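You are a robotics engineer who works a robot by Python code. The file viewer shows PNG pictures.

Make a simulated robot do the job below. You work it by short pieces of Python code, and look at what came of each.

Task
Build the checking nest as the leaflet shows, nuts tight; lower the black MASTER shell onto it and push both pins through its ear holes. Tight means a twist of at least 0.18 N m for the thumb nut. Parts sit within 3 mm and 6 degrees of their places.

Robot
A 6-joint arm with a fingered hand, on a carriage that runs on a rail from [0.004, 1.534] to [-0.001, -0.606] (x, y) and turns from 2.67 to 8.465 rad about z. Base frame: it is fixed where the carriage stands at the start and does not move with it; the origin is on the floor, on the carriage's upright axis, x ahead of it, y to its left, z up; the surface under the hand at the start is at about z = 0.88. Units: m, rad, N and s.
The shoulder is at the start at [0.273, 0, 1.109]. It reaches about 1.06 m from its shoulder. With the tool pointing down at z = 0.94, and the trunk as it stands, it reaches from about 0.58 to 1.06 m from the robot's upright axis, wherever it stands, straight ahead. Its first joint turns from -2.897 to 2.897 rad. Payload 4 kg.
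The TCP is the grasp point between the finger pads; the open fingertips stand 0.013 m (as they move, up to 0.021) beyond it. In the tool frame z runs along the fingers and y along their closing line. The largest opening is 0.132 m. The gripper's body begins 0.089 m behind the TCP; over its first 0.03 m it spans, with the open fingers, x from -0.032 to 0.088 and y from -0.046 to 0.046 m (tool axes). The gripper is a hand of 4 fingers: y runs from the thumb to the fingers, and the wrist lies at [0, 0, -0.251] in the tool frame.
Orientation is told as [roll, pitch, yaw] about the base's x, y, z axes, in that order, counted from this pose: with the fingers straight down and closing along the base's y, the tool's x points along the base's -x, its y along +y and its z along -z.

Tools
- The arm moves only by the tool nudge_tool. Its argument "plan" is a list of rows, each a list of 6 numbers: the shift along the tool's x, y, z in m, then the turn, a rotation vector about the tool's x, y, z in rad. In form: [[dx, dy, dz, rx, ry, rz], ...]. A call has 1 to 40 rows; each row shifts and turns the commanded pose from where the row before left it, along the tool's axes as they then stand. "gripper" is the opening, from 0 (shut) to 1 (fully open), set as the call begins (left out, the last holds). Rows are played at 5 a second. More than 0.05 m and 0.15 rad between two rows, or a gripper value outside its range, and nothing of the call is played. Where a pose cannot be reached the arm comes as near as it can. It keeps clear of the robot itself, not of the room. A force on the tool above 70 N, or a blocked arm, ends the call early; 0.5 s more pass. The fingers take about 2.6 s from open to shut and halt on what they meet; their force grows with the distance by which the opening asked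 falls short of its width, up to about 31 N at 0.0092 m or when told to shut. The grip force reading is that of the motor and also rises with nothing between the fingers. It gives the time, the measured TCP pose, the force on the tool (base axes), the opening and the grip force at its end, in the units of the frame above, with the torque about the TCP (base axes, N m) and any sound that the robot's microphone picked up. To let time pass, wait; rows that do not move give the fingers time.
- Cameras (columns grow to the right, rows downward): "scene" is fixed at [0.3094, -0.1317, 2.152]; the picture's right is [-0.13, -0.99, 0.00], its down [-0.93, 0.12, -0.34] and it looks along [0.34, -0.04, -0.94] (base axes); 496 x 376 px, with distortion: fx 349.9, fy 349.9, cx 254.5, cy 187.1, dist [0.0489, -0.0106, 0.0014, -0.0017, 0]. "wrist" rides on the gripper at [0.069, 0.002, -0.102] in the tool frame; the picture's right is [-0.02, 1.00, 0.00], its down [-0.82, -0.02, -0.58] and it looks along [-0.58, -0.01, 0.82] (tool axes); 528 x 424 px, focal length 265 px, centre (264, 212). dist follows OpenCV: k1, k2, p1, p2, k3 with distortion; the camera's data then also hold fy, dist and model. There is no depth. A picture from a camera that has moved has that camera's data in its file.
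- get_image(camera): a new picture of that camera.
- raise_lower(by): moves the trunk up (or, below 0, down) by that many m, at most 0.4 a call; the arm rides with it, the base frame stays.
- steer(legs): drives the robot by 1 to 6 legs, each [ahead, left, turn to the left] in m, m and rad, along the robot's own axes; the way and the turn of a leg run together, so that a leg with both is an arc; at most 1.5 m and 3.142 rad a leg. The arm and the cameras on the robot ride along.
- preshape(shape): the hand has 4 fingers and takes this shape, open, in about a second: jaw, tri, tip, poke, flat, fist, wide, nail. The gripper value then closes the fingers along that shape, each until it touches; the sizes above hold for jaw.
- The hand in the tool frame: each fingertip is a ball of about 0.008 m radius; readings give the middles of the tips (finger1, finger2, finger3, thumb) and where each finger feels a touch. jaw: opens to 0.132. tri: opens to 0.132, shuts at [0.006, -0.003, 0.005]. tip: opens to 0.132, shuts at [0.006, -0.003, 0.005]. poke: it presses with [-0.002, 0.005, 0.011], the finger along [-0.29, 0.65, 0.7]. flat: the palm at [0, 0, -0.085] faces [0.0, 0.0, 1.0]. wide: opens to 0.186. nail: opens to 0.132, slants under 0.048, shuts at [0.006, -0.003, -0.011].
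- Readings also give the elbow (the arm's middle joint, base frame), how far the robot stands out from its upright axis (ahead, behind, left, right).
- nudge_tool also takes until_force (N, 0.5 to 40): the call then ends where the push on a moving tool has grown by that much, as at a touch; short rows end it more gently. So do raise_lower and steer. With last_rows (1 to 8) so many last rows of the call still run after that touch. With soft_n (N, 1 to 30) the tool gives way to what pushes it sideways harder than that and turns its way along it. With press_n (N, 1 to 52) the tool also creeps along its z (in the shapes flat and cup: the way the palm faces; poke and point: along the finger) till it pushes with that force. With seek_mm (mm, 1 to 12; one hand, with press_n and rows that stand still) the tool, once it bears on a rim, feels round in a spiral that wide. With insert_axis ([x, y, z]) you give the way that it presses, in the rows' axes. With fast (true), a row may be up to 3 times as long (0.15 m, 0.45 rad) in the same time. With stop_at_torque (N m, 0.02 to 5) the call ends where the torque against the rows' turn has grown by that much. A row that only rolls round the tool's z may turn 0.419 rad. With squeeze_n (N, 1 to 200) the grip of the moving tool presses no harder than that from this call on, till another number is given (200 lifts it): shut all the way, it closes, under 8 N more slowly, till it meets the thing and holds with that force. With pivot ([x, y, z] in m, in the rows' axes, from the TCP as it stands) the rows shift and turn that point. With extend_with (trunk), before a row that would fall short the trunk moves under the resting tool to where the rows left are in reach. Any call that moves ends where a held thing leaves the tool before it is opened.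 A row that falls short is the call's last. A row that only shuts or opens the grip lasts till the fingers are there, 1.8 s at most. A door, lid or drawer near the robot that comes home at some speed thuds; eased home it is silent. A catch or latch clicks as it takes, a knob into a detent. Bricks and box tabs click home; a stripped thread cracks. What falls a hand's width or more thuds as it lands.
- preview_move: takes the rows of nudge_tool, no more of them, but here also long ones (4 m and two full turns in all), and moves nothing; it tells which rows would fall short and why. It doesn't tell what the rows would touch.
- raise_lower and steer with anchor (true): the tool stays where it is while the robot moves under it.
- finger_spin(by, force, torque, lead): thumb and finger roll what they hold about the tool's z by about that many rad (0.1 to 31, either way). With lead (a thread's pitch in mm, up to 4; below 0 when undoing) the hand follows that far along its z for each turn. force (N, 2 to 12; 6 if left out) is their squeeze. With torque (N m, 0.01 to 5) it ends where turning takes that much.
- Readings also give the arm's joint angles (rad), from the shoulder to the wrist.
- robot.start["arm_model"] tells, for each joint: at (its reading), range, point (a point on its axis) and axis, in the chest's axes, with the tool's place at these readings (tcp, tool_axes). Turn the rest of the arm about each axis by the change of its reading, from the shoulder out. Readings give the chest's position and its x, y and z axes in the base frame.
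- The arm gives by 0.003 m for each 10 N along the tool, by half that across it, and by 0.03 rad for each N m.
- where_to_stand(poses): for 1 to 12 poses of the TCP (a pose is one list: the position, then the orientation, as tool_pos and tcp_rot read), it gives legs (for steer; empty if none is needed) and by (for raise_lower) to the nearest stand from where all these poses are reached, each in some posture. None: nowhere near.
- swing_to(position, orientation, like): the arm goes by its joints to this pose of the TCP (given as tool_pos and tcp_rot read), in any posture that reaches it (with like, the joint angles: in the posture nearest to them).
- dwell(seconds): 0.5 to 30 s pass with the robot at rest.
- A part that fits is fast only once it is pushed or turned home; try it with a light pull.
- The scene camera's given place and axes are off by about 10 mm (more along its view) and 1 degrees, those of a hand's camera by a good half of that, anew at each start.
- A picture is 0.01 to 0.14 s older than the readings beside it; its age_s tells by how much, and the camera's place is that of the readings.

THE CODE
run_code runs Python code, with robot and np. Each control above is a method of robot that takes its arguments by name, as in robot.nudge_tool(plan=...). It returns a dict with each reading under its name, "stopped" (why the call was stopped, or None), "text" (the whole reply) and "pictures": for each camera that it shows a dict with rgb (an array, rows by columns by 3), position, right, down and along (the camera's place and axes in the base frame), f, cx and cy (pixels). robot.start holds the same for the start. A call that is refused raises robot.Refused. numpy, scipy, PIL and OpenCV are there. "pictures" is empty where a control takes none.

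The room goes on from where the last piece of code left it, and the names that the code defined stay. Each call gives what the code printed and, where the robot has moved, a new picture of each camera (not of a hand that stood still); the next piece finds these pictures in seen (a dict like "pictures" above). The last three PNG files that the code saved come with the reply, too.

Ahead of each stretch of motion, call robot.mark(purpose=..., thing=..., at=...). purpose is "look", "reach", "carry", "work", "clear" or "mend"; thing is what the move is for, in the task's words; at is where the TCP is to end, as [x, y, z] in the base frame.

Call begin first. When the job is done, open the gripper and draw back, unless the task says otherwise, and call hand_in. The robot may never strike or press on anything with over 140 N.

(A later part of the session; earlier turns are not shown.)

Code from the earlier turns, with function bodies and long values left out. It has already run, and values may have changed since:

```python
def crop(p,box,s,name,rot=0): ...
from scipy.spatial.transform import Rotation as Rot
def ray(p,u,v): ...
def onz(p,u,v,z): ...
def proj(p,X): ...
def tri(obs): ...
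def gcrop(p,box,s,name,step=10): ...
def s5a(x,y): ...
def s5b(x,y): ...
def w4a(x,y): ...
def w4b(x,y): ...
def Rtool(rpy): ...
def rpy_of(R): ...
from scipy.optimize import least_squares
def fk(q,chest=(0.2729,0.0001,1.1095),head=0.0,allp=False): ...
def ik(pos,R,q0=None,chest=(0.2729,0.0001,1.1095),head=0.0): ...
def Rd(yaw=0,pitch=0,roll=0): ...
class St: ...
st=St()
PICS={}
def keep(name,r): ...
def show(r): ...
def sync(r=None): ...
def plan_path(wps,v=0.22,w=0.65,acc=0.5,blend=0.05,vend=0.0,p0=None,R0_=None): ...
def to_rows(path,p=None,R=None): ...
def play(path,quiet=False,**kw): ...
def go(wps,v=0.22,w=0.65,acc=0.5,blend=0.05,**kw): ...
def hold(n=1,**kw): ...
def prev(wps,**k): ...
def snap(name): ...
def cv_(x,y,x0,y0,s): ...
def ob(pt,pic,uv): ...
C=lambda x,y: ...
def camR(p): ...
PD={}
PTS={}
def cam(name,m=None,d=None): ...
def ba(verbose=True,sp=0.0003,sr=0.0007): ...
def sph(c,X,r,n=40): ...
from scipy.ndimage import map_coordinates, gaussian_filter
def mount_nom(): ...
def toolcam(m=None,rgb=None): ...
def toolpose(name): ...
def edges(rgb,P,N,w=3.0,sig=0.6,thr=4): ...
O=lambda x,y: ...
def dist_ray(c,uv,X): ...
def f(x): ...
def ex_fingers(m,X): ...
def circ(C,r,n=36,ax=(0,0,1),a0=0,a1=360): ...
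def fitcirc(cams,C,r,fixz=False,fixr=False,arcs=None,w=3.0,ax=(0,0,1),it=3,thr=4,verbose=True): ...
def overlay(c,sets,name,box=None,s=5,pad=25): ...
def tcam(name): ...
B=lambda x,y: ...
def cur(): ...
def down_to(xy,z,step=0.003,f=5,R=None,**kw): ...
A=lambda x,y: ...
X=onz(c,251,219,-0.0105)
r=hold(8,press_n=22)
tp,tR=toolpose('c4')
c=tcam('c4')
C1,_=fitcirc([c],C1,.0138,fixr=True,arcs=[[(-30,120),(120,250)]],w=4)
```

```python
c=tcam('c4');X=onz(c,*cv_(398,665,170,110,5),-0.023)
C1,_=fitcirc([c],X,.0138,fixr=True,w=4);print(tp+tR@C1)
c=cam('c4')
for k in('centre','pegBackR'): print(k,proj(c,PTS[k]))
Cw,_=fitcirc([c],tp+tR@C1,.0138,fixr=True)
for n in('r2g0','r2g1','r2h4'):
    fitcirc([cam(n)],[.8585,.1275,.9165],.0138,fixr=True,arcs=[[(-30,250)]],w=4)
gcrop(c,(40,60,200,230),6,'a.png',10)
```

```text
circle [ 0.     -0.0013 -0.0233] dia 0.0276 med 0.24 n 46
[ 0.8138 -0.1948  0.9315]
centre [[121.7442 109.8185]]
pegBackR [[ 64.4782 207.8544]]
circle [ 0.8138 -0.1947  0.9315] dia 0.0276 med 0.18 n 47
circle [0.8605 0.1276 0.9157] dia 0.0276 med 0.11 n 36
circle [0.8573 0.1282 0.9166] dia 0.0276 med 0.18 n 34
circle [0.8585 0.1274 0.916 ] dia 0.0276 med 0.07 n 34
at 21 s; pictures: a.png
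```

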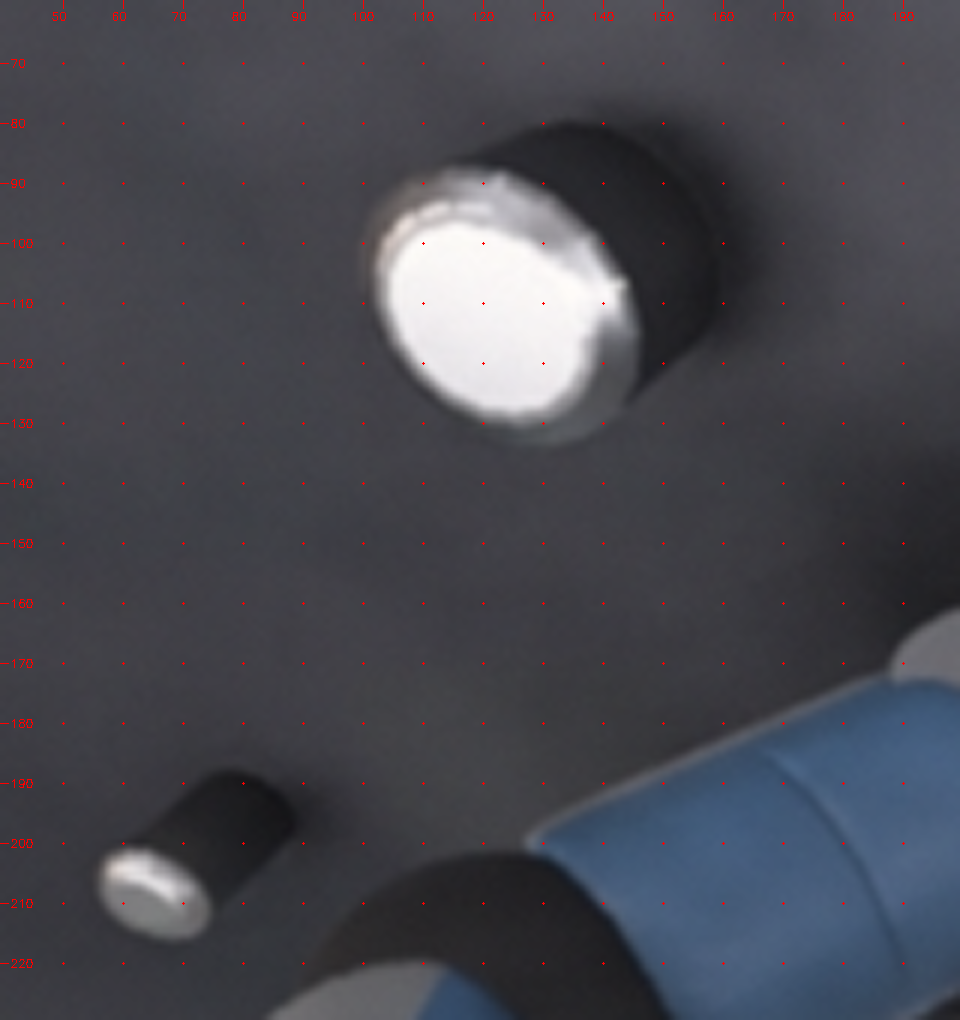

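```python
gcrop(PICS['r2h3'],(0,100,120,210),10,'a.png',10)
gcrop(PICS['low'],(220,160,280,200),16,'b.png',5)
gcrop(PICS['r2h4'],(0,110,100,220),10,'c.png',10)
```

```text
at 21 s; pictures: a.png, b.png, c.png
```

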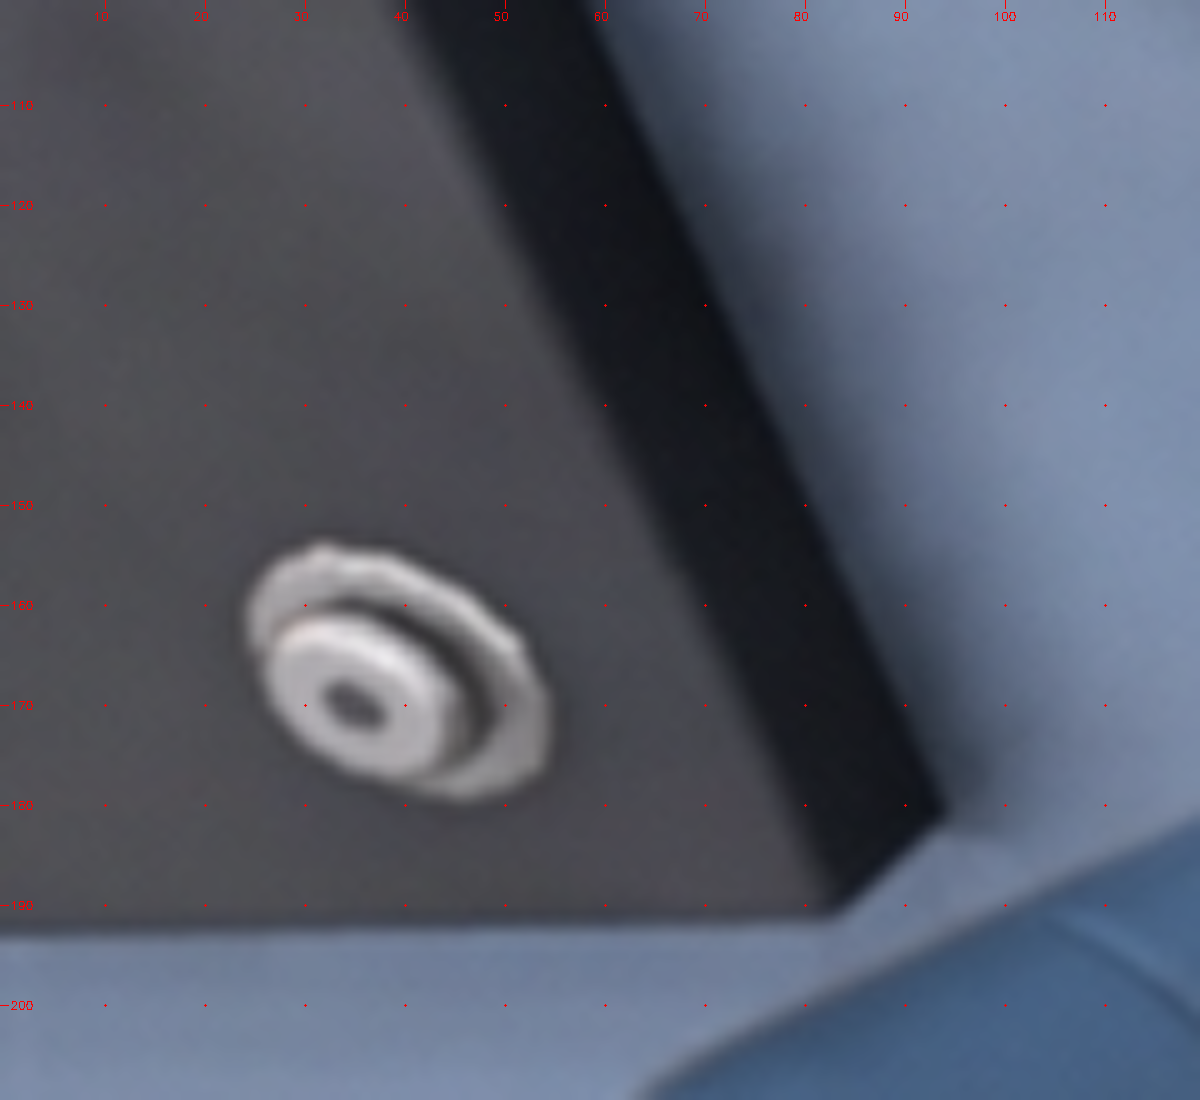

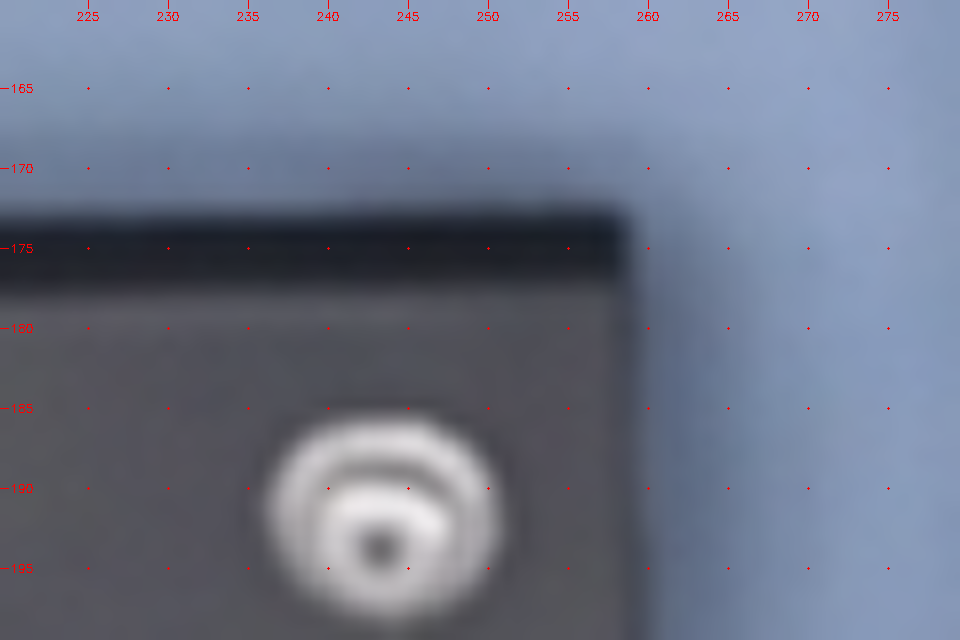

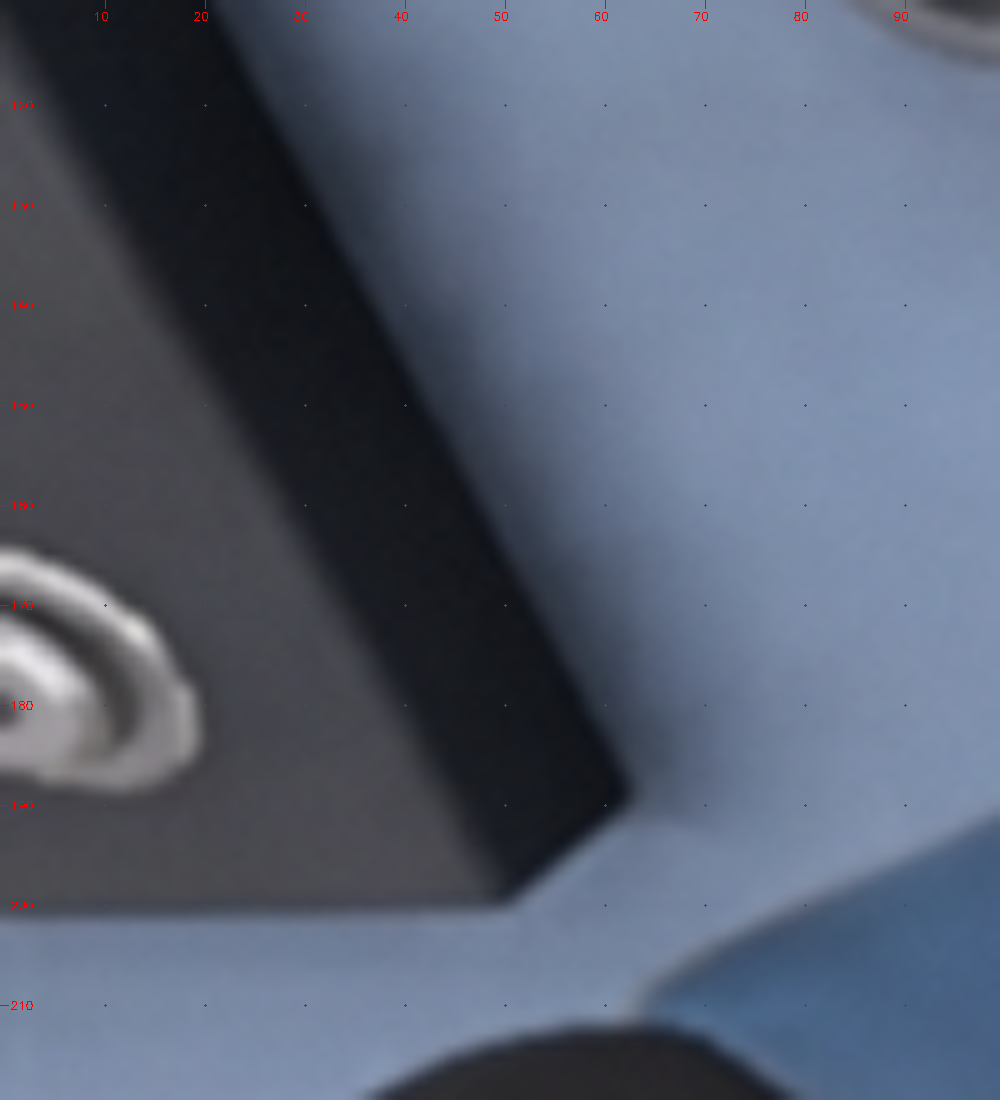

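```python
def vdrop(c,uvtop,uvbot,ztop):
    X=onz(c,*uvtop,ztop)
    s=least_squares(lambda z:proj(c,[X[0],X[1],z[0]])[0]-uvbot,[ztop-.01]);return X,ztop-s.x[0],s.fun
print(vdrop(cam('r2h3'),(82,191),(94.3,181.3),.893))
print(vdrop(cam('r2h4'),(49.3,199.9),(63,189.6),.893))
print(vdrop(cam('low'),(258.5,177.3),(258.5,172.5),.893))
c=cam('c4')
Cc,rc=fitcirc([c,cam('c3'),cam('c2'),cam('c1')],PTS['centre'],.006,w=3)
overlay(c,[circ(Cc,rc),circ([Cc[0],Cc[1],.894],.008),circ([Cc[0],Cc[1],.907],.008),circ(PTS['pegBackR'],.003),circ([*PTS['pegBackR'][:2],.894],.004)],'a.png',s=7,pad=10)
```

```text
(array([ 0.8837, -0.0136,  0.893 ]), np.float64(0.014694038993328995), array([-0.7389, -0.8126]))
(array([ 0.8825, -0.0115,  0.893 ]), np.float64(0.014095513201825782), array([-0.3985, -0.4912]))
(array([ 0.657 , -0.0134,  0.893 ]), np.float64(0.012665647533602331), array([0.2294, 0.011 ]))
circle [ 0.7698 -0.2379  0.9092] dia 0.0122 med 0.27 n 134
a.png box (47, 67, 168, 223) s 7
at 21 s; pictures: a.png
```

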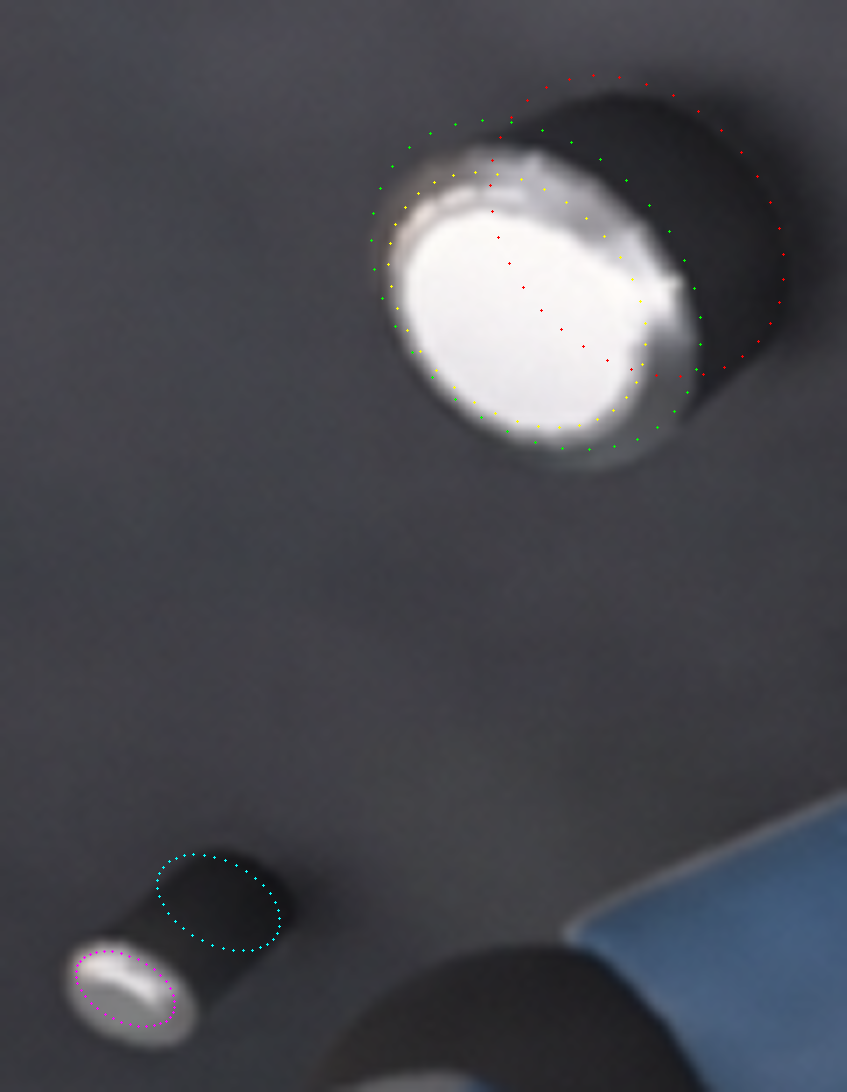

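```python
robot.mark(purpose='work',thing='blue riser',at=[0.813,-0.1935,0.917])
def rel(rows,**kw):
    r=robot.nudge_tool(plan=[[float(x) for x in (list(q)+[0,0,0])[:6]] for q in rows],**kw);st.last=r;sync(r);show(r);return r
r=rel([[0,0,-0.004]]*4)
p=snap('c5');tp,tR=toolpose('c5');print(tp,r['fingertips'])
c=cam('c5');Cw2,_=fitcirc([c],Cw,.0138,fixr=True,w=5)
overlay(c,[circ(Cw2,.0138)],'a.png',box=(170,110,350,290),s=5)
```

```text
t 21.8 pos [0.8135, -0.1928, 0.9158] rot [0.001, -0.002, 0.001] F [-0.6, 0.0, 0.1] T [0.0, 0.03, -0.01] w 0.0 gf 31.5 stop None
    joints allow a turn about the tool's z of: [4.887, -1.047]
[ 0.8132 -0.1944  0.9165] [[0.0182, 0.007, 0.0053], [-0.0179, 0.005, 0.0037], [-0.0176, -0.004, 0.0039], [0.0207, -0.0023, 0.0031]]
circle [ 0.8149 -0.1942  0.9295] dia 0.0276 med 0.18 n 18
a.png box (170, 110, 350, 290) s 5
at 22 s; pictures: scene, wrist, a.png
```

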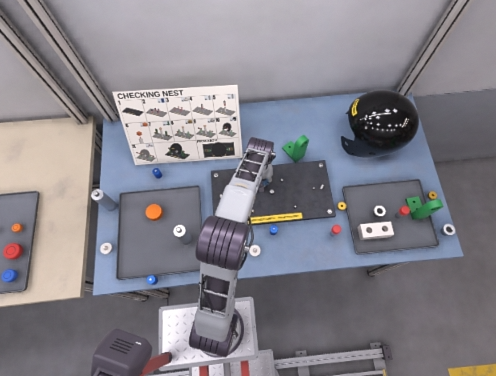

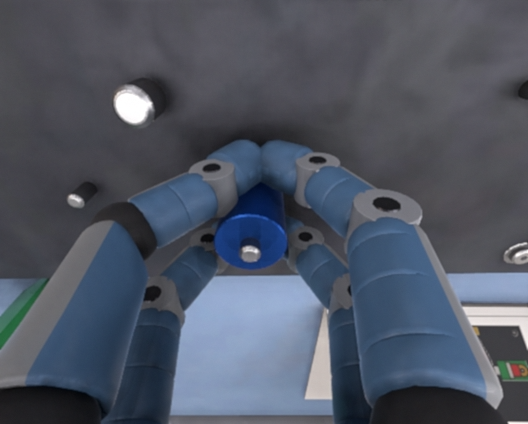

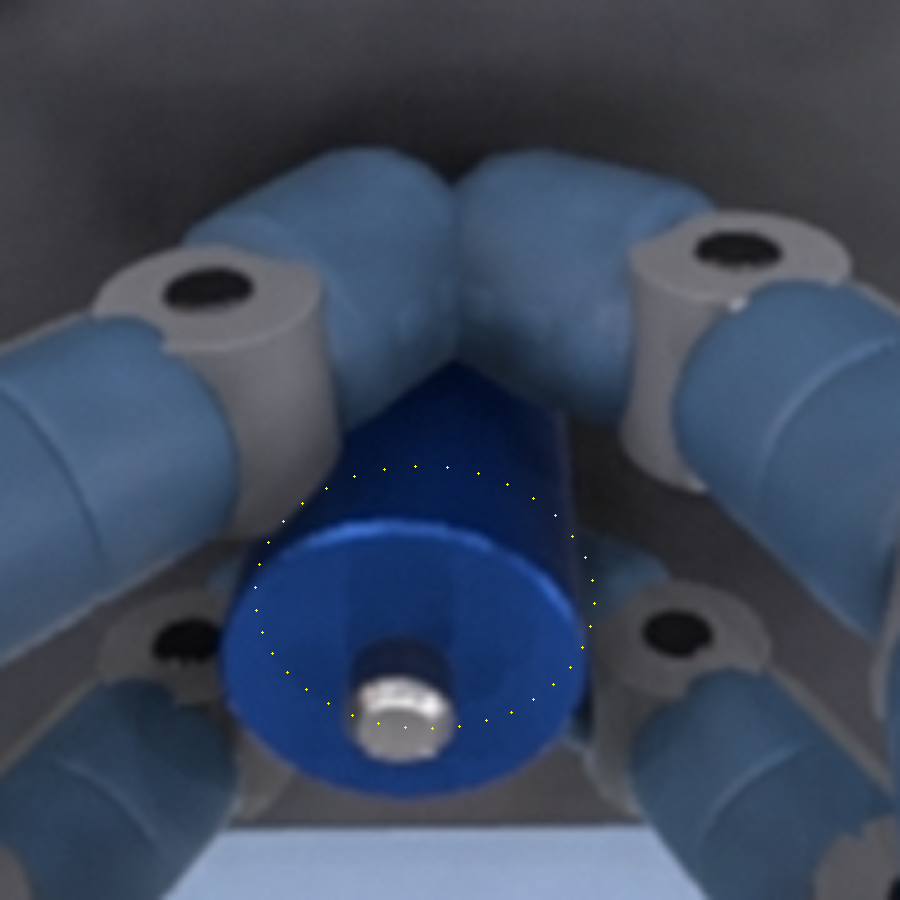

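```python
robot.mark(purpose='mend',thing='blue riser',at=[0.813,-0.1935,0.922])
r=rel([[0,0,-0.003]]*2+[[0,0,0.003]]*4+[[0,0,0.001]],until_force=5)
r=rel([[0,0,0]]*2+[[0,0,-0.004]]*4,gripper=0.25)
r=robot.preshape(shape='tri');st.last=r;sync(r);show(r);print(r['fingertips'],r['shape'])
p=snap('c6');c=cam('c6');Cw2,_=fitcirc([c],Cw,.0138,fixr=True,w=5)
```

```text
t 23.5 pos [0.8142, -0.1941, 0.9096] rot [0.001, -0.002, 0.001] F [-1.8, -3.4, 2.3] T [-0.01, -0.01, 0.02] w 0.0 gf 31.2 stop None
    joints allow a turn about the tool's z of: [4.887, -1.047]
t 26.6 pos [0.813, -0.1934, 0.9257] rot [0.001, -0.002, 0.001] F [0.2, 0.1, 0.6] T [-0.03, 0.01, 0.0] w 0.034 gf 0.0 stop None
    joints allow a turn about the tool's z of: [4.887, -1.047]
t 27.4 pos [0.813, -0.1934, 0.9256] rot [0.001, -0.002, 0.001] F [-0.4, 0.2, 0.2] T [-0.02, 0.01, 0.02] w 0.1245 gf 0.1 stop None
[[0.0179, 0.0729, 0.0054], [-0.0179, 0.0727, 0.0066], [-0.0179, -0.0727, 0.0061], [0.0185, -0.0734, 0.0061]] tri
circle [ 0.8143 -0.1961  0.9335] dia 0.0276 med 0.13 n 47
at 27 s; pictures: scene, wrist
```

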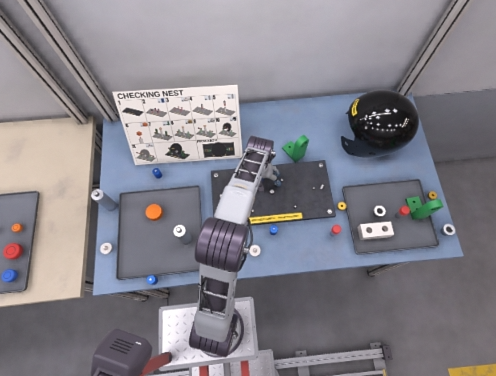

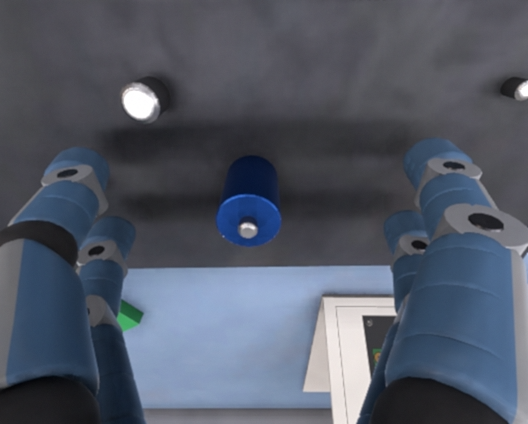

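```python
r=go([((0.8135+0.018+.0005,-0.1947,0.9245),Rd())],v=0.06,gripper=0.36)
p=snap('c7');tp,tR=toolpose('c7');print(tp,r['fingertips'])
c=cam('c7');Cw2,_=fitcirc([c],Cw2,.0138,fixr=True,w=5);print(tR.T@(Cw2-tp))
```

```text
t 28.5 pos [0.8304, -0.1956, 0.9237] rot [0.001, 0.0, 0.001] F [-0.5, -0.2, 0.3] T [-0.02, -0.02, 0.0] w 0.095 gf 0.1 stop None
    joints allow a turn about the tool's z of: [4.887, -1.047]
[ 0.8309 -0.1955  0.9229] [[0.0178, 0.0516, 0.0054], [-0.0172, 0.0514, 0.0052], [-0.0176, -0.0513, 0.0055], [0.0181, -0.0553, 0.0065]]
circle [ 0.8129 -0.1958  0.9328] dia 0.0276 med 0.17 n 47
[ 0.018  -0.0003 -0.0099]
at 29 s; pictures: scene, wrist
```

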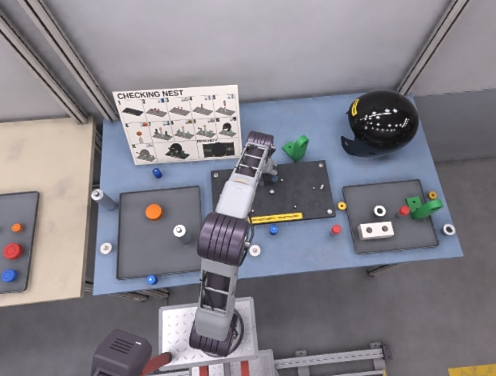

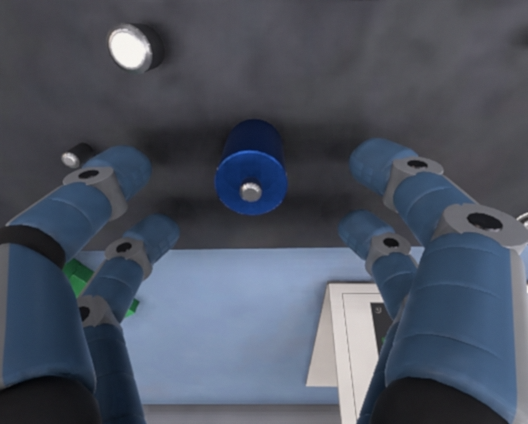

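```python
r=hold(1,gripper=0.0);print(r['fingertips'])
if r['finger_force']<20: r=hold(2);print(r['fingertips'])
robot.mark(purpose='work',thing='blue riser',at=[0.831,-0.195,0.919])
r=hold(6,press_n=22);print(r['fingertips'])
p=snap('c8');tp,tR=toolpose('c8');print(tp)
c=cam('c8');Cw3,_=fitcirc([c],Cw2-[0,0,.003],.0138,fixr=True,w=5);print(tR.T@(Cw3-tp))
overlay(c,[circ(Cw3,.0138)],'a.png',box=(170,90,350,270),s=5)
```

```text
t 30.9 pos [0.8303, -0.1955, 0.9235] rot [0.001, -0.002, 0.001] F [0.6, 0.1, -0.2] T [0.01, 0.01, 0.0] w 0.0194 gf 0.0 stop None
    mean force: [-0.05, 0.18, 0.11]
    touch: [[0.0187, 0.0127, 0.0061], -, -, -]
    joints allow a turn about the tool's z of: [4.887, -1.047]
[[0.0178, 0.0208, 0.0052], [-0.0175, 0.0103, 0.0059], [-0.018, -0.0108, 0.0055], [0.0184, -0.0227, 0.0054]]
t 31.8 pos [0.8303, -0.1959, 0.9233] rot [0.001, -0.002, 0.002] F [-0.3, -0.9, 0.6] T [0.01, 0.02, -0.02] w 0.0161 gf 30.8 stop None
    mean force: [-0.1, -0.65, 0.3]
    touch: [[0.0191, 0.0142, 0.0037], -, -, [0.0187, -0.0127, 0.0043]]
    joints allow a turn about the tool's z of: [4.887, -1.047]
[[0.0178, 0.019, 0.0043], [-0.0178, 0.0049, 0.0039], [-0.0178, -0.0039, 0.0024], [0.0178, -0.0178, 0.0034]]
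t 33.2 pos [0.8318, -0.1956, 0.9195] rot [-0.001, 0.007, 0.004] F [-1.7, -1.6, 21.9] T [0.0, 0.41, 0.0] w 0.0172 gf 30.8 stop None
    mean force: [-1.36, -1.92, 15.88]
    touch: [[0.019, 0.0138, 0.0025], -, -, [0.0181, -0.0126, 0.004]]
    joints allow a turn about the tool's z of: [4.887, -1.047]
[[0.0184, 0.0189, 0.0029], [-0.0178, 0.0049, 0.0039], [-0.0178, -0.0039, 0.0024], [0.0178, -0.0178, 0.0034]]
[ 0.8321 -0.1944  0.9209]
circle [ 0.8113 -0.1958  0.9339] dia 0.0276 med 0.22 n 12
[ 0.0209 -0.0014 -0.0129]
a.png box (170, 90, 350, 270) s 5
at 33 s; pictures: scene, wrist, a.png
```

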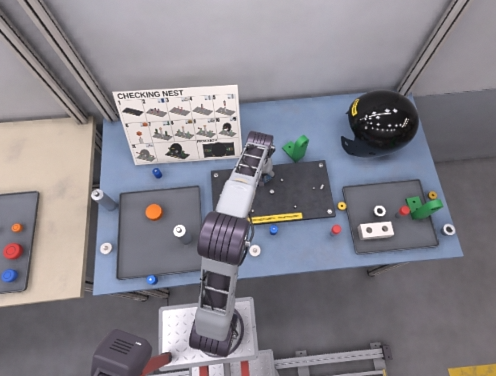

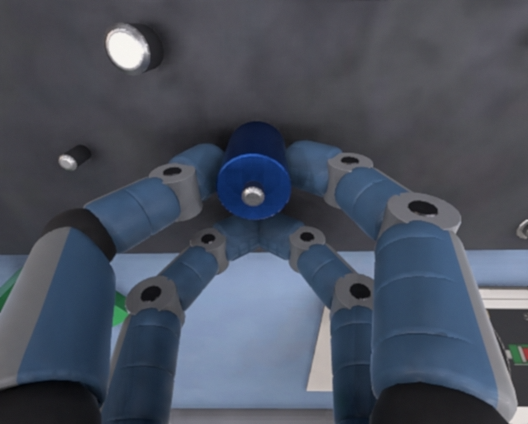

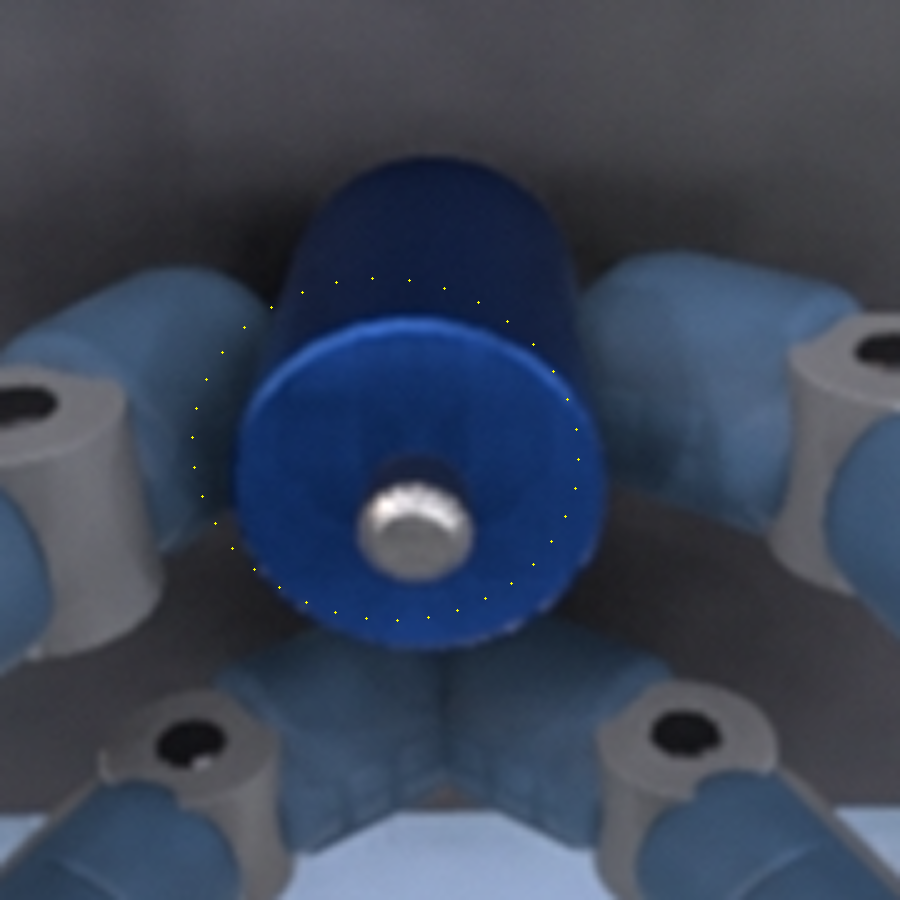

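```python
def gradimg(c):
    if 'G' not in c:
        a=gaussian_filter(c['rgb'].astype(float),(0.8,0.8,0));c['G']=(np.gradient(a,axis=1),np.gradient(a,axis=0))
    return c['G']
def cscore(c,C,r,ax=(0,0,1),arcs=None):
    gx,gy=gradimg(c);P=[];N=[]
    for a0,a1 in (arcs or [(0,360)]):
        n=max(4,int((a1-a0)/10));p=proj(c,circ(C,r,n,ax,a0,a1));t=proj(c,circ(C,r,n,ax,a0+1,a1+1))-p;P.append(p);N.append(np.c_[t[:,1],-t[:,0]]/np.linalg.norm(t,axis=1)[:,None])
    P=np.concatenate(P);N=np.concatenate(N);u=np.clip(np.round(P[:,0]).astype(int),0,gx.shape[1]-1);v=np.clip(np.round(P[:,1]).astype(int),0,gx.shape[0]-1)
    g=np.linalg.norm(gx[v,u]*N[:,:1]+gy[v,u]*N[:,1:],axis=1);return np.minimum(g,14).mean()
def findcirc(c,C,r,span=0.006,zs=(0,),step=0.0007,arcs=None,ax=(0,0,1),fixz=False,fixr=True,verbose=True):
    ax=np.array(ax,float);ax/=np.linalg.norm(ax);e=circ([0,0,0],1,4,ax);g=np.arange(-span,span+1e-9,step)
    best=max(((cscore(c,np.array(C)+e[0]*a+e[1]*b+ax*z,r,ax,arcs),a,b,z) for z in zs for a in g for b in g))
    C1=np.array(C)+e[0]*best[1]+e[1]*best[2]+ax*best[3]
    return fitcirc([c],C1,r,fixz=fixz,fixr=fixr,arcs=[arcs],w=2.0,ax=ax,verbose=verbose)
for n in('c4','c5','c6','c7','c8'):
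    c=cam(n);findcirc(c,[.8135,-.195,.933 if n!='c5' else .939],.0138,span=.003,zs=(-.003,0,.003))
```

```text
circle [ 0.8138 -0.1947  0.9315] dia 0.0276 med 0.19 n 47
circle [ 0.8133 -0.1954  0.9387] dia 0.0276 med 0.18 n 46
circle [ 0.8143 -0.1961  0.9335] dia 0.0276 med 0.13 n 47
circle [ 0.8129 -0.1958  0.9328] dia 0.0276 med 0.17 n 47
circle [ 0.8142 -0.1937  0.9338] dia 0.0276 med 0.17 n 46
at 33 s; pictures: none, as the robot has not moved
```

```python
r=rel([[0,0,-0.002]]*5+[[0,0,0]]*2);print(r['fingertips'])
p=snap('c9');c=cam('c9');findcirc(c,[.8135,-.195,.933],.0138,span=.003,zs=(-.003,0,.003))
```

```text
t 34.7 pos [0.8308, -0.1943, 0.9213] rot [-0.003, 0.007, 0.006] F [-0.4, -1.7, 3.2] T [0.03, 0.06, 0.0] w 0.0171 gf 30.7 stop None
    mean force: [-0.43, -1.44, 2.64]
    touch: [[0.0188, 0.0136, 0.0046], -, -, [0.0179, -0.014, 0.0037]]
    joints allow a turn about the tool's z of: [4.887, -1.047]
[[0.0185, 0.0188, 0.0045], [-0.0178, 0.0049, 0.0039], [-0.0178, -0.0039, 0.0024], [0.0178, -0.0178, 0.0034]]
circle [ 0.8135 -0.1954  0.9343] dia 0.0276 med 0.18 n 46
at 35 s; pictures: scene, wrist
```

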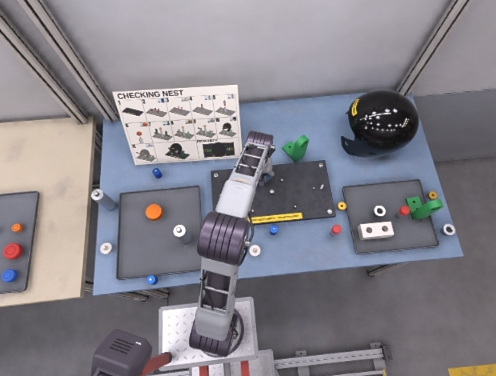

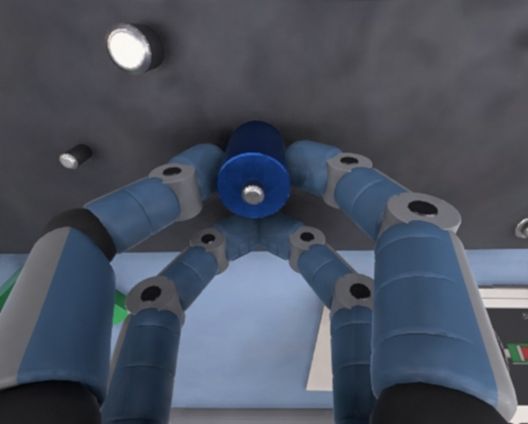

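```python
r=rel([[0,0,-0.002]]*2+[[0,0,0]]*2);print(r['fingertips'])
p=snap('c10');c=cam('c10');findcirc(c,[.8135,-.195,.934],.0138,span=.003,zs=(-.003,0,.003))
```

```text
t 35.6 pos [0.8314, -0.1933, 0.9249] rot [-0.003, 0.007, 0.006] F [-0.8, -1.6, -0.9] T [-0.04, -0.02, 0.02] w 0.0167 gf 31.3 stop None
    mean force: [-0.18, -2.43, 0.02]
    touch: [[0.0189, 0.0138, 0.0038], -, -, [0.0182, -0.0125, 0.0037]]
    joints allow a turn about the tool's z of: [4.887, -1.047]
[[0.0185, 0.0188, 0.0045], [-0.0178, 0.0049, 0.0039], [-0.0178, -0.0039, 0.0024], [0.0178, -0.0178, 0.0034]]
circle [ 0.8145 -0.1953  0.9361] dia 0.0276 med 0.11 n 46
at 36 s; pictures: scene, wrist
```

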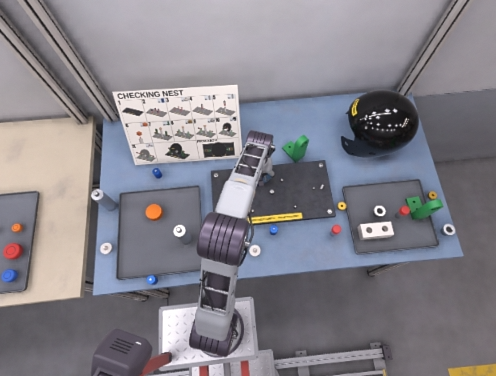

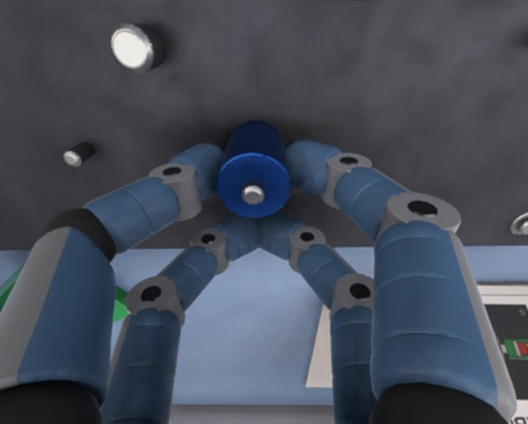

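```python
robot.mark(purpose='mend',thing='blue riser',at=[0.831,-0.195,0.917])
tp,tR=toolpose('c10');st.cp=tp.copy();st.cR=tR.copy()
r=go([((tp[0],tp[1]-.0005,0.9335),Rd())],v=0.04)
p=snap('c11');tp,tR=toolpose('c11');c=tcam('c11');Ch,_=findcirc(c,[.018,0,-.012],.0138,span=.002,zs=(-.002,0,.002));print(tp,rpy_of(tR),tp+tR@Ch)
Cb,_=fitcirc([c],Ch+[0,0,.0355],.0138,fixr=True,fixz=True,arcs=[[(-70,70)]]);print(tp+tR@Cb)
overlay(cam('c11'),[circ(tp+tR@Ch,.0138),circ(tp+tR@Cb,.0138),np.array([PTS['centre'],PTS['pegBackR']])],'a.png',s=5)
```

```text
t 36.4 pos [0.8307, -0.1953, 0.9318] rot [0.003, -0.005, -0.003] F [-0.6, -1.0, -0.6] T [-0.02, 0.02, 0.01] w 0.0166 gf 31.1 stop None
    touch: [[0.0187, 0.0137, 0.0032], -, -, [0.0177, -0.0135, 0.0046]]
    joints allow a turn about the tool's z of: [4.887, -1.047]
circle [ 0.0176  0.0008 -0.0111] dia 0.0276 med 0.14 n 46
[ 0.8317 -0.1956  0.9324] [ 0.0039 -0.0033 -0.0052] [ 0.814  -0.1947  0.9435]
circle [0.0182 0.0009 0.0244] dia 0.0276 med 0.12 n 19
[ 0.8136 -0.1944  0.908 ]
a.png box (56, 20, 315, 242) s 5
at 36 s; pictures: scene, wrist, a.png
```

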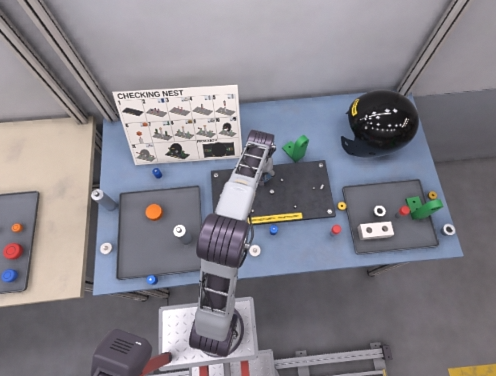

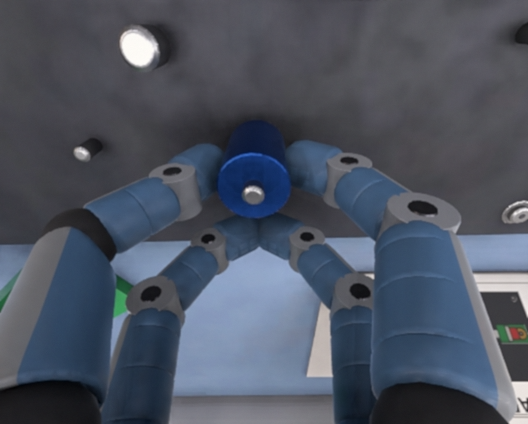

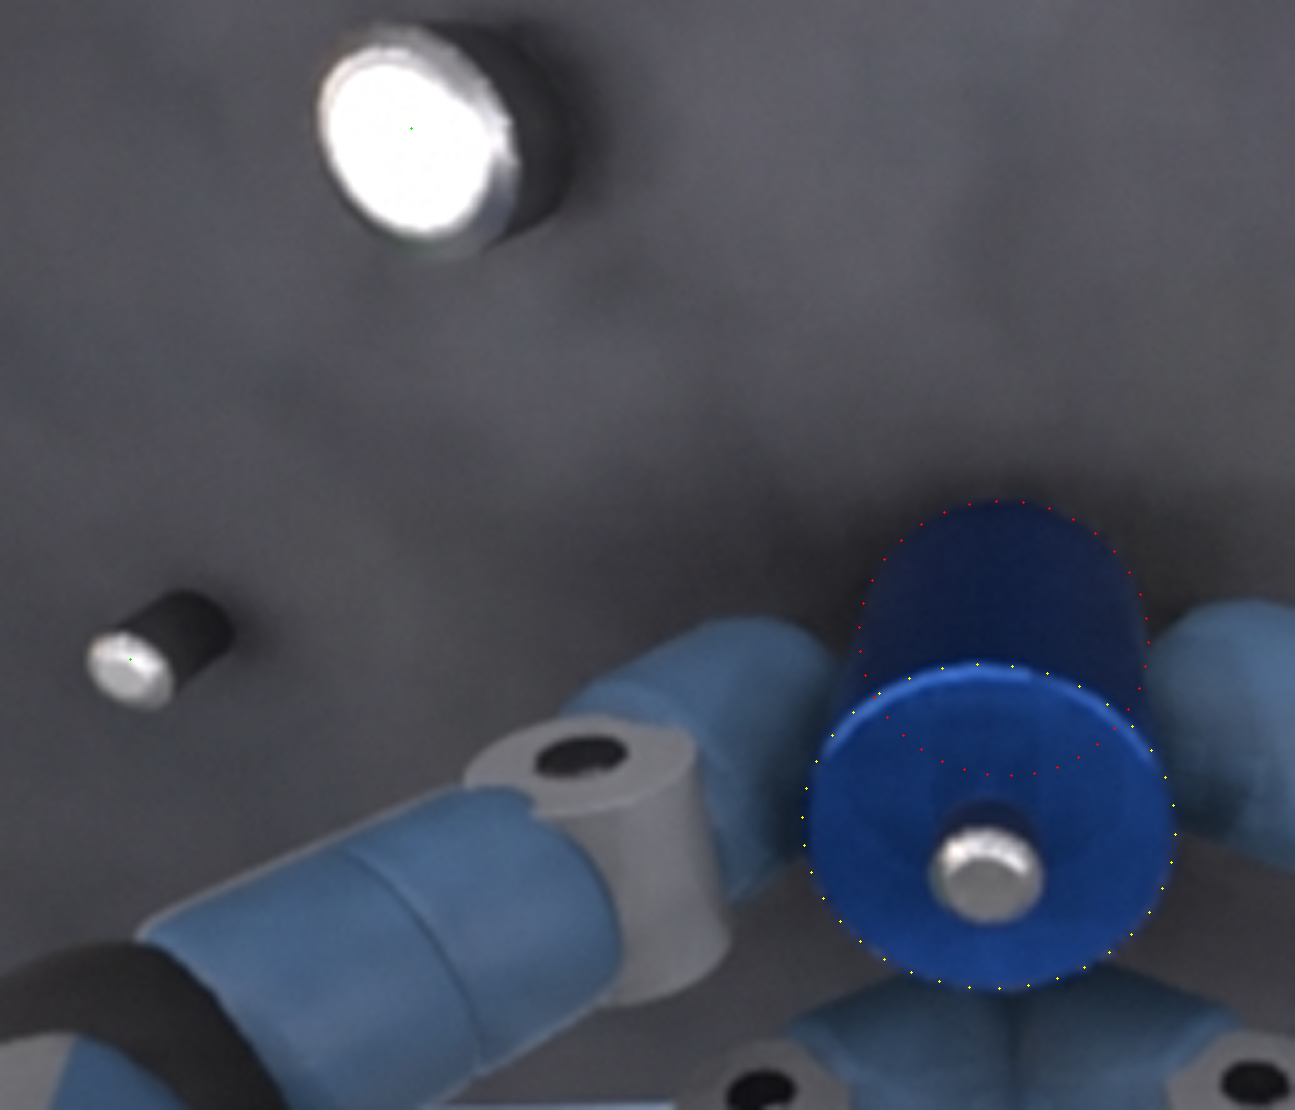

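```python
def sync(r=None,rot=False):
    r=r or st.last; st.cp=np.array(r['tool_pos'])
    if rot or Rot.from_matrix(st.cR.T@Rtool(r['tcp_rot'])).magnitude()>0.04: st.cR=Rtool(r['tcp_rot'])
st.cR=Rtool([0.003,-0.005,-0.004])
robot.mark(purpose='work',thing='blue riser',at=[0.831,-0.195,0.917])
r=down_to(st.cp[:2]+[.0003,.0003],0.915,step=0.003,f=6,R=Rd())
r=hold(8,press_n=40);print(r['fingertips'])
p=snap('c12');tp,tR=toolpose('c12');c=tcam('c12');Ch,_=findcirc(c,[.018,0,-.012],.0138,span=.002,zs=(-.004,-.002,0,.002));print(tp,rpy_of(tR),tp+tR@Ch)
```

```text
t 38.4 pos [0.8319, -0.194, 0.9218] rot [0.001, -0.001, 0.003] F [-0.1, -0.4, 0.8] T [-0.03, 0.03, 0.03] w 0.0166 gf 31.3 stop stopped in row 7: the force on the tool changed by as much as was asked; the commanded pose now lies on the row's line, as far along as the tool got
    touch: [[0.0189, 0.0136, 0.0043], -, -, [0.0181, -0.013, 0.0031]]
    joints allow a turn about the tool's z of: [4.887, -1.047]
    stopped in row 7: the force on the tool changed by as much as was asked; the commanded pose now lies on the row's line, as far along as the tool got
t 40.2 pos [0.8324, -0.1954, 0.9089] rot [-0.004, -0.001, 0.002] F [0.0, 0.5, 33.2] T [-0.07, 0.27, 0.03] w 0.0184 gf 31.3 stop None
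    mean force: [-1.27, -0.34, 24.32]
    touch: [[0.0178, 0.0139, 0.0033], -, -, [0.0176, -0.0124, 0.004]]
    joints allow a turn about the tool's z of: [4.887, -1.047]
[[0.0181, 0.0182, 0.0033], [-0.0178, 0.0046, 0.0031], [-0.0178, -0.0039, 0.0024], [0.0181, -0.0166, 0.0024]]
circle [ 0.0178 -0.0016 -0.017 ] dia 0.0276 med 0.38 n 16
[ 0.8322 -0.1956  0.9081] [-0.0025  0.0007  0.0013] [ 0.8144 -0.1972  0.9251]
at 40 s; pictures: scene, wrist
```

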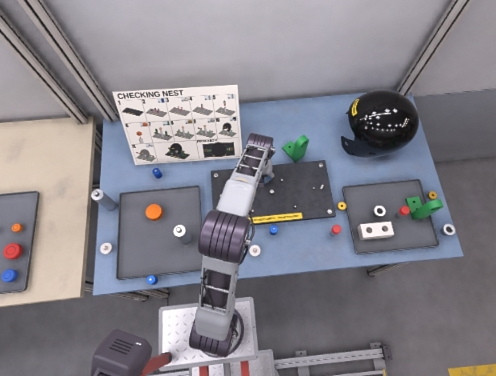

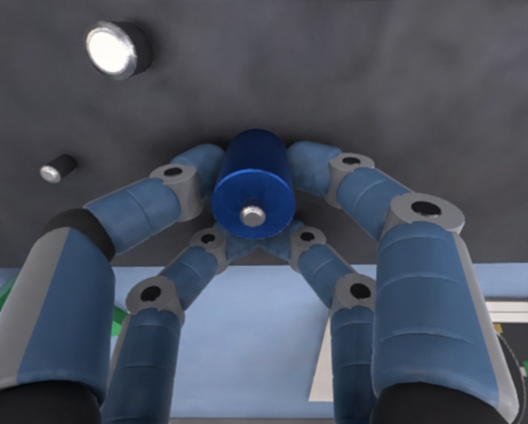

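```python
Ch,_=findcirc(c,[.018,0,-.023],.0138,span=.002,zs=(-.004,-.002,0,.002));print(tp+tR@Ch)
def blob(c,uv,rad=12,frac=0.6):
    u,v=uv;a=c['rgb'].astype(float).mean(2);x0,y0=int(max(0,u-rad)),int(max(0,v-rad));w=a[y0:int(v+rad)+1,x0:int(u+rad)+1]
    from scipy.ndimage import label
    th=np.median(w)+(w.max()-np.median(w))*frac;L,n=label(w>th);i=np.argmax([(L==k).sum() for k in range(1,n+1)])+1
    ww=np.clip(w-th,0,15)*(L==i);yy,xx=np.mgrid[:w.shape[0],:w.shape[1]]
    return np.array([x0+(ww*xx).sum()/ww.sum(),y0+(ww*yy).sum()/ww.sum()])
for n in('c1','c2','c3','c4','c6','c7','c8','c9','c10','c11','c12'):
    c=cam(n)
    b1=blob(c,proj(c,PTS['centre'])[0],32,.85);b2=blob(c,proj(c,PTS['pegBackR'])[0],16,.35)
    ob('centre',n,b1);ob('pegBackR',n,b2)
ba(False,sp=0.0005,sr=0.0015);print(PTS['centre'],PTS['pegBackR'],PTS['pegBackL'],st.mount)
for n,z in(('c3',.933),('c4',.932),('c6',.933),('c7',.933),('c8',.933),('c9',.933),('c12',.932)):
    c=cam(n);C,_=findcirc(c,[.8135,-.195,z],.0138,span=.003,zs=(-.002,0,.002),verbose=False)
    o=c['position'];d=C-o;print(n,C,'z if x=peg',(o+d*(PTS['pegBackL'][0]-o[0])/d[0])[2].round(4),PD[n][3:])
```

```text
circle [ 0.0183  0.0012 -0.0249] dia 0.0276 med 0.22 n 47
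[ 0.8139 -0.1943  0.933 ]
[ 0.7708 -0.2384  0.9089] [ 0.8141 -0.2825  0.9043] [ 0.8137 -0.1946  0.9064] [-0.0023 -0.0087  0.      0.0048 -0.0015  0.0054]
c3 [ 0.8128 -0.195   0.9334] z if x=peg 0.9322 [-0.0003  0.0006 -0.    ]
c4 [ 0.8143 -0.1952  0.9319] z if x=peg 0.9325 [ 0.0004 -0.0005  0.0002]
c6 [ 0.814  -0.1951  0.9335] z if x=peg 0.9339 [-0.0004  0.0006 -0.0001]
c7 [ 0.8137 -0.1955  0.9332] z if x=peg 0.9331 [0.0006 0.0001 0.0003]
c8 [ 0.8139 -0.1944  0.9338] z if x=peg 0.934 [-0.0004 -0.0008 -0.0001]
c9 [ 0.8139 -0.1945  0.9335] z if x=peg 0.9337 [ 0.0002  0.0006 -0.0009]
c12 [ 0.8139 -0.1945  0.933 ] z if x=peg 0.9333 [-0.0001 -0.0003  0.    ]
at 40 s; pictures: none, as the robot has not moved
```

```python
robot.mark(purpose='mend',thing='blue riser',at=[0.832,-0.195,0.945])
r=rel([[0,0,-0.004]]*3+[[0,0,0]]*1,gripper=0.29);print(r['fingertips'])
```

```text
t 41.5 pos [0.8303, -0.1948, 0.9098] rot [-0.001, -0.002, 0.001] F [1.1, 0.0, 9.0] T [0.0, -0.01, 0.02] w 0.0449 gf 0.0 stop None
    touch: [[0.0191, 0.0307, 0.0133], [-0.0177, 0.021, 0.013], [-0.0194, -0.0221, 0.0128], [0.0186, -0.0356, 0.0133]]
    joints allow a turn about the tool's z of: [4.887, -1.047]
[[0.0179, 0.0312, 0.004], [-0.0175, 0.0217, 0.0046], [-0.0179, -0.023, 0.0041], [0.0183, -0.033, 0.0057]]
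at 41 s; pictures: scene, wrist
```

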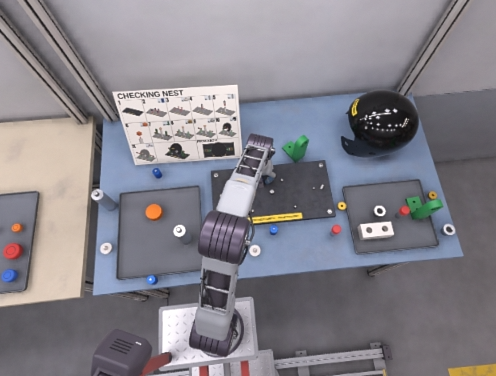

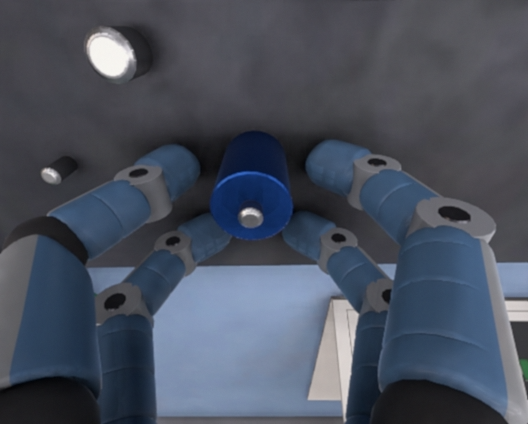

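```python
p=snap('c13');c=cam('c13')
ob('centre','c13',blob(c,proj(c,PTS['centre'])[0],32,.85));ob('pegBackR','c13',blob(c,proj(c,PTS['pegBackR'])[0],16,.35));ba(False,sp=0.0005,sr=0.0015);c=cam('c13')
C,_=findcirc(c,[.8135,-.195,.933],.0138,span=.003,zs=(-.002,0,.002))
cc=PTS['centre'];pr=PTS['pegBackR']
g=np.clip((c['rgb']/255.)**0.6*300,0,255).astype(np.uint8);c2=dict(c);c2['rgb']=g
overlay(c2,[circ(C,.0138),circ([C[0],C[1],.893],.0138),circ([C[0],C[1],.8975],.0138)],'a.png',s=8,pad=10)
overlay(c2,[circ(cc,.0062),np.r_[circ([cc[0],cc[1],.893],.008),circ([pr[0],pr[1],.893],.004,18)],np.r_[circ([cc[0],cc[1],.8975],.008),circ([pr[0],pr[1],.8975],.004,18)]],'b.png',s=7,pad=10)
```

```text
circle [ 0.8139 -0.1944  0.9334] dia 0.0276 med 0.13 n 47
a.png box (199, 117, 302, 249) s 8
b.png box (40, 14, 161, 184) s 7
at 41 s; pictures: a.png, b.png
```

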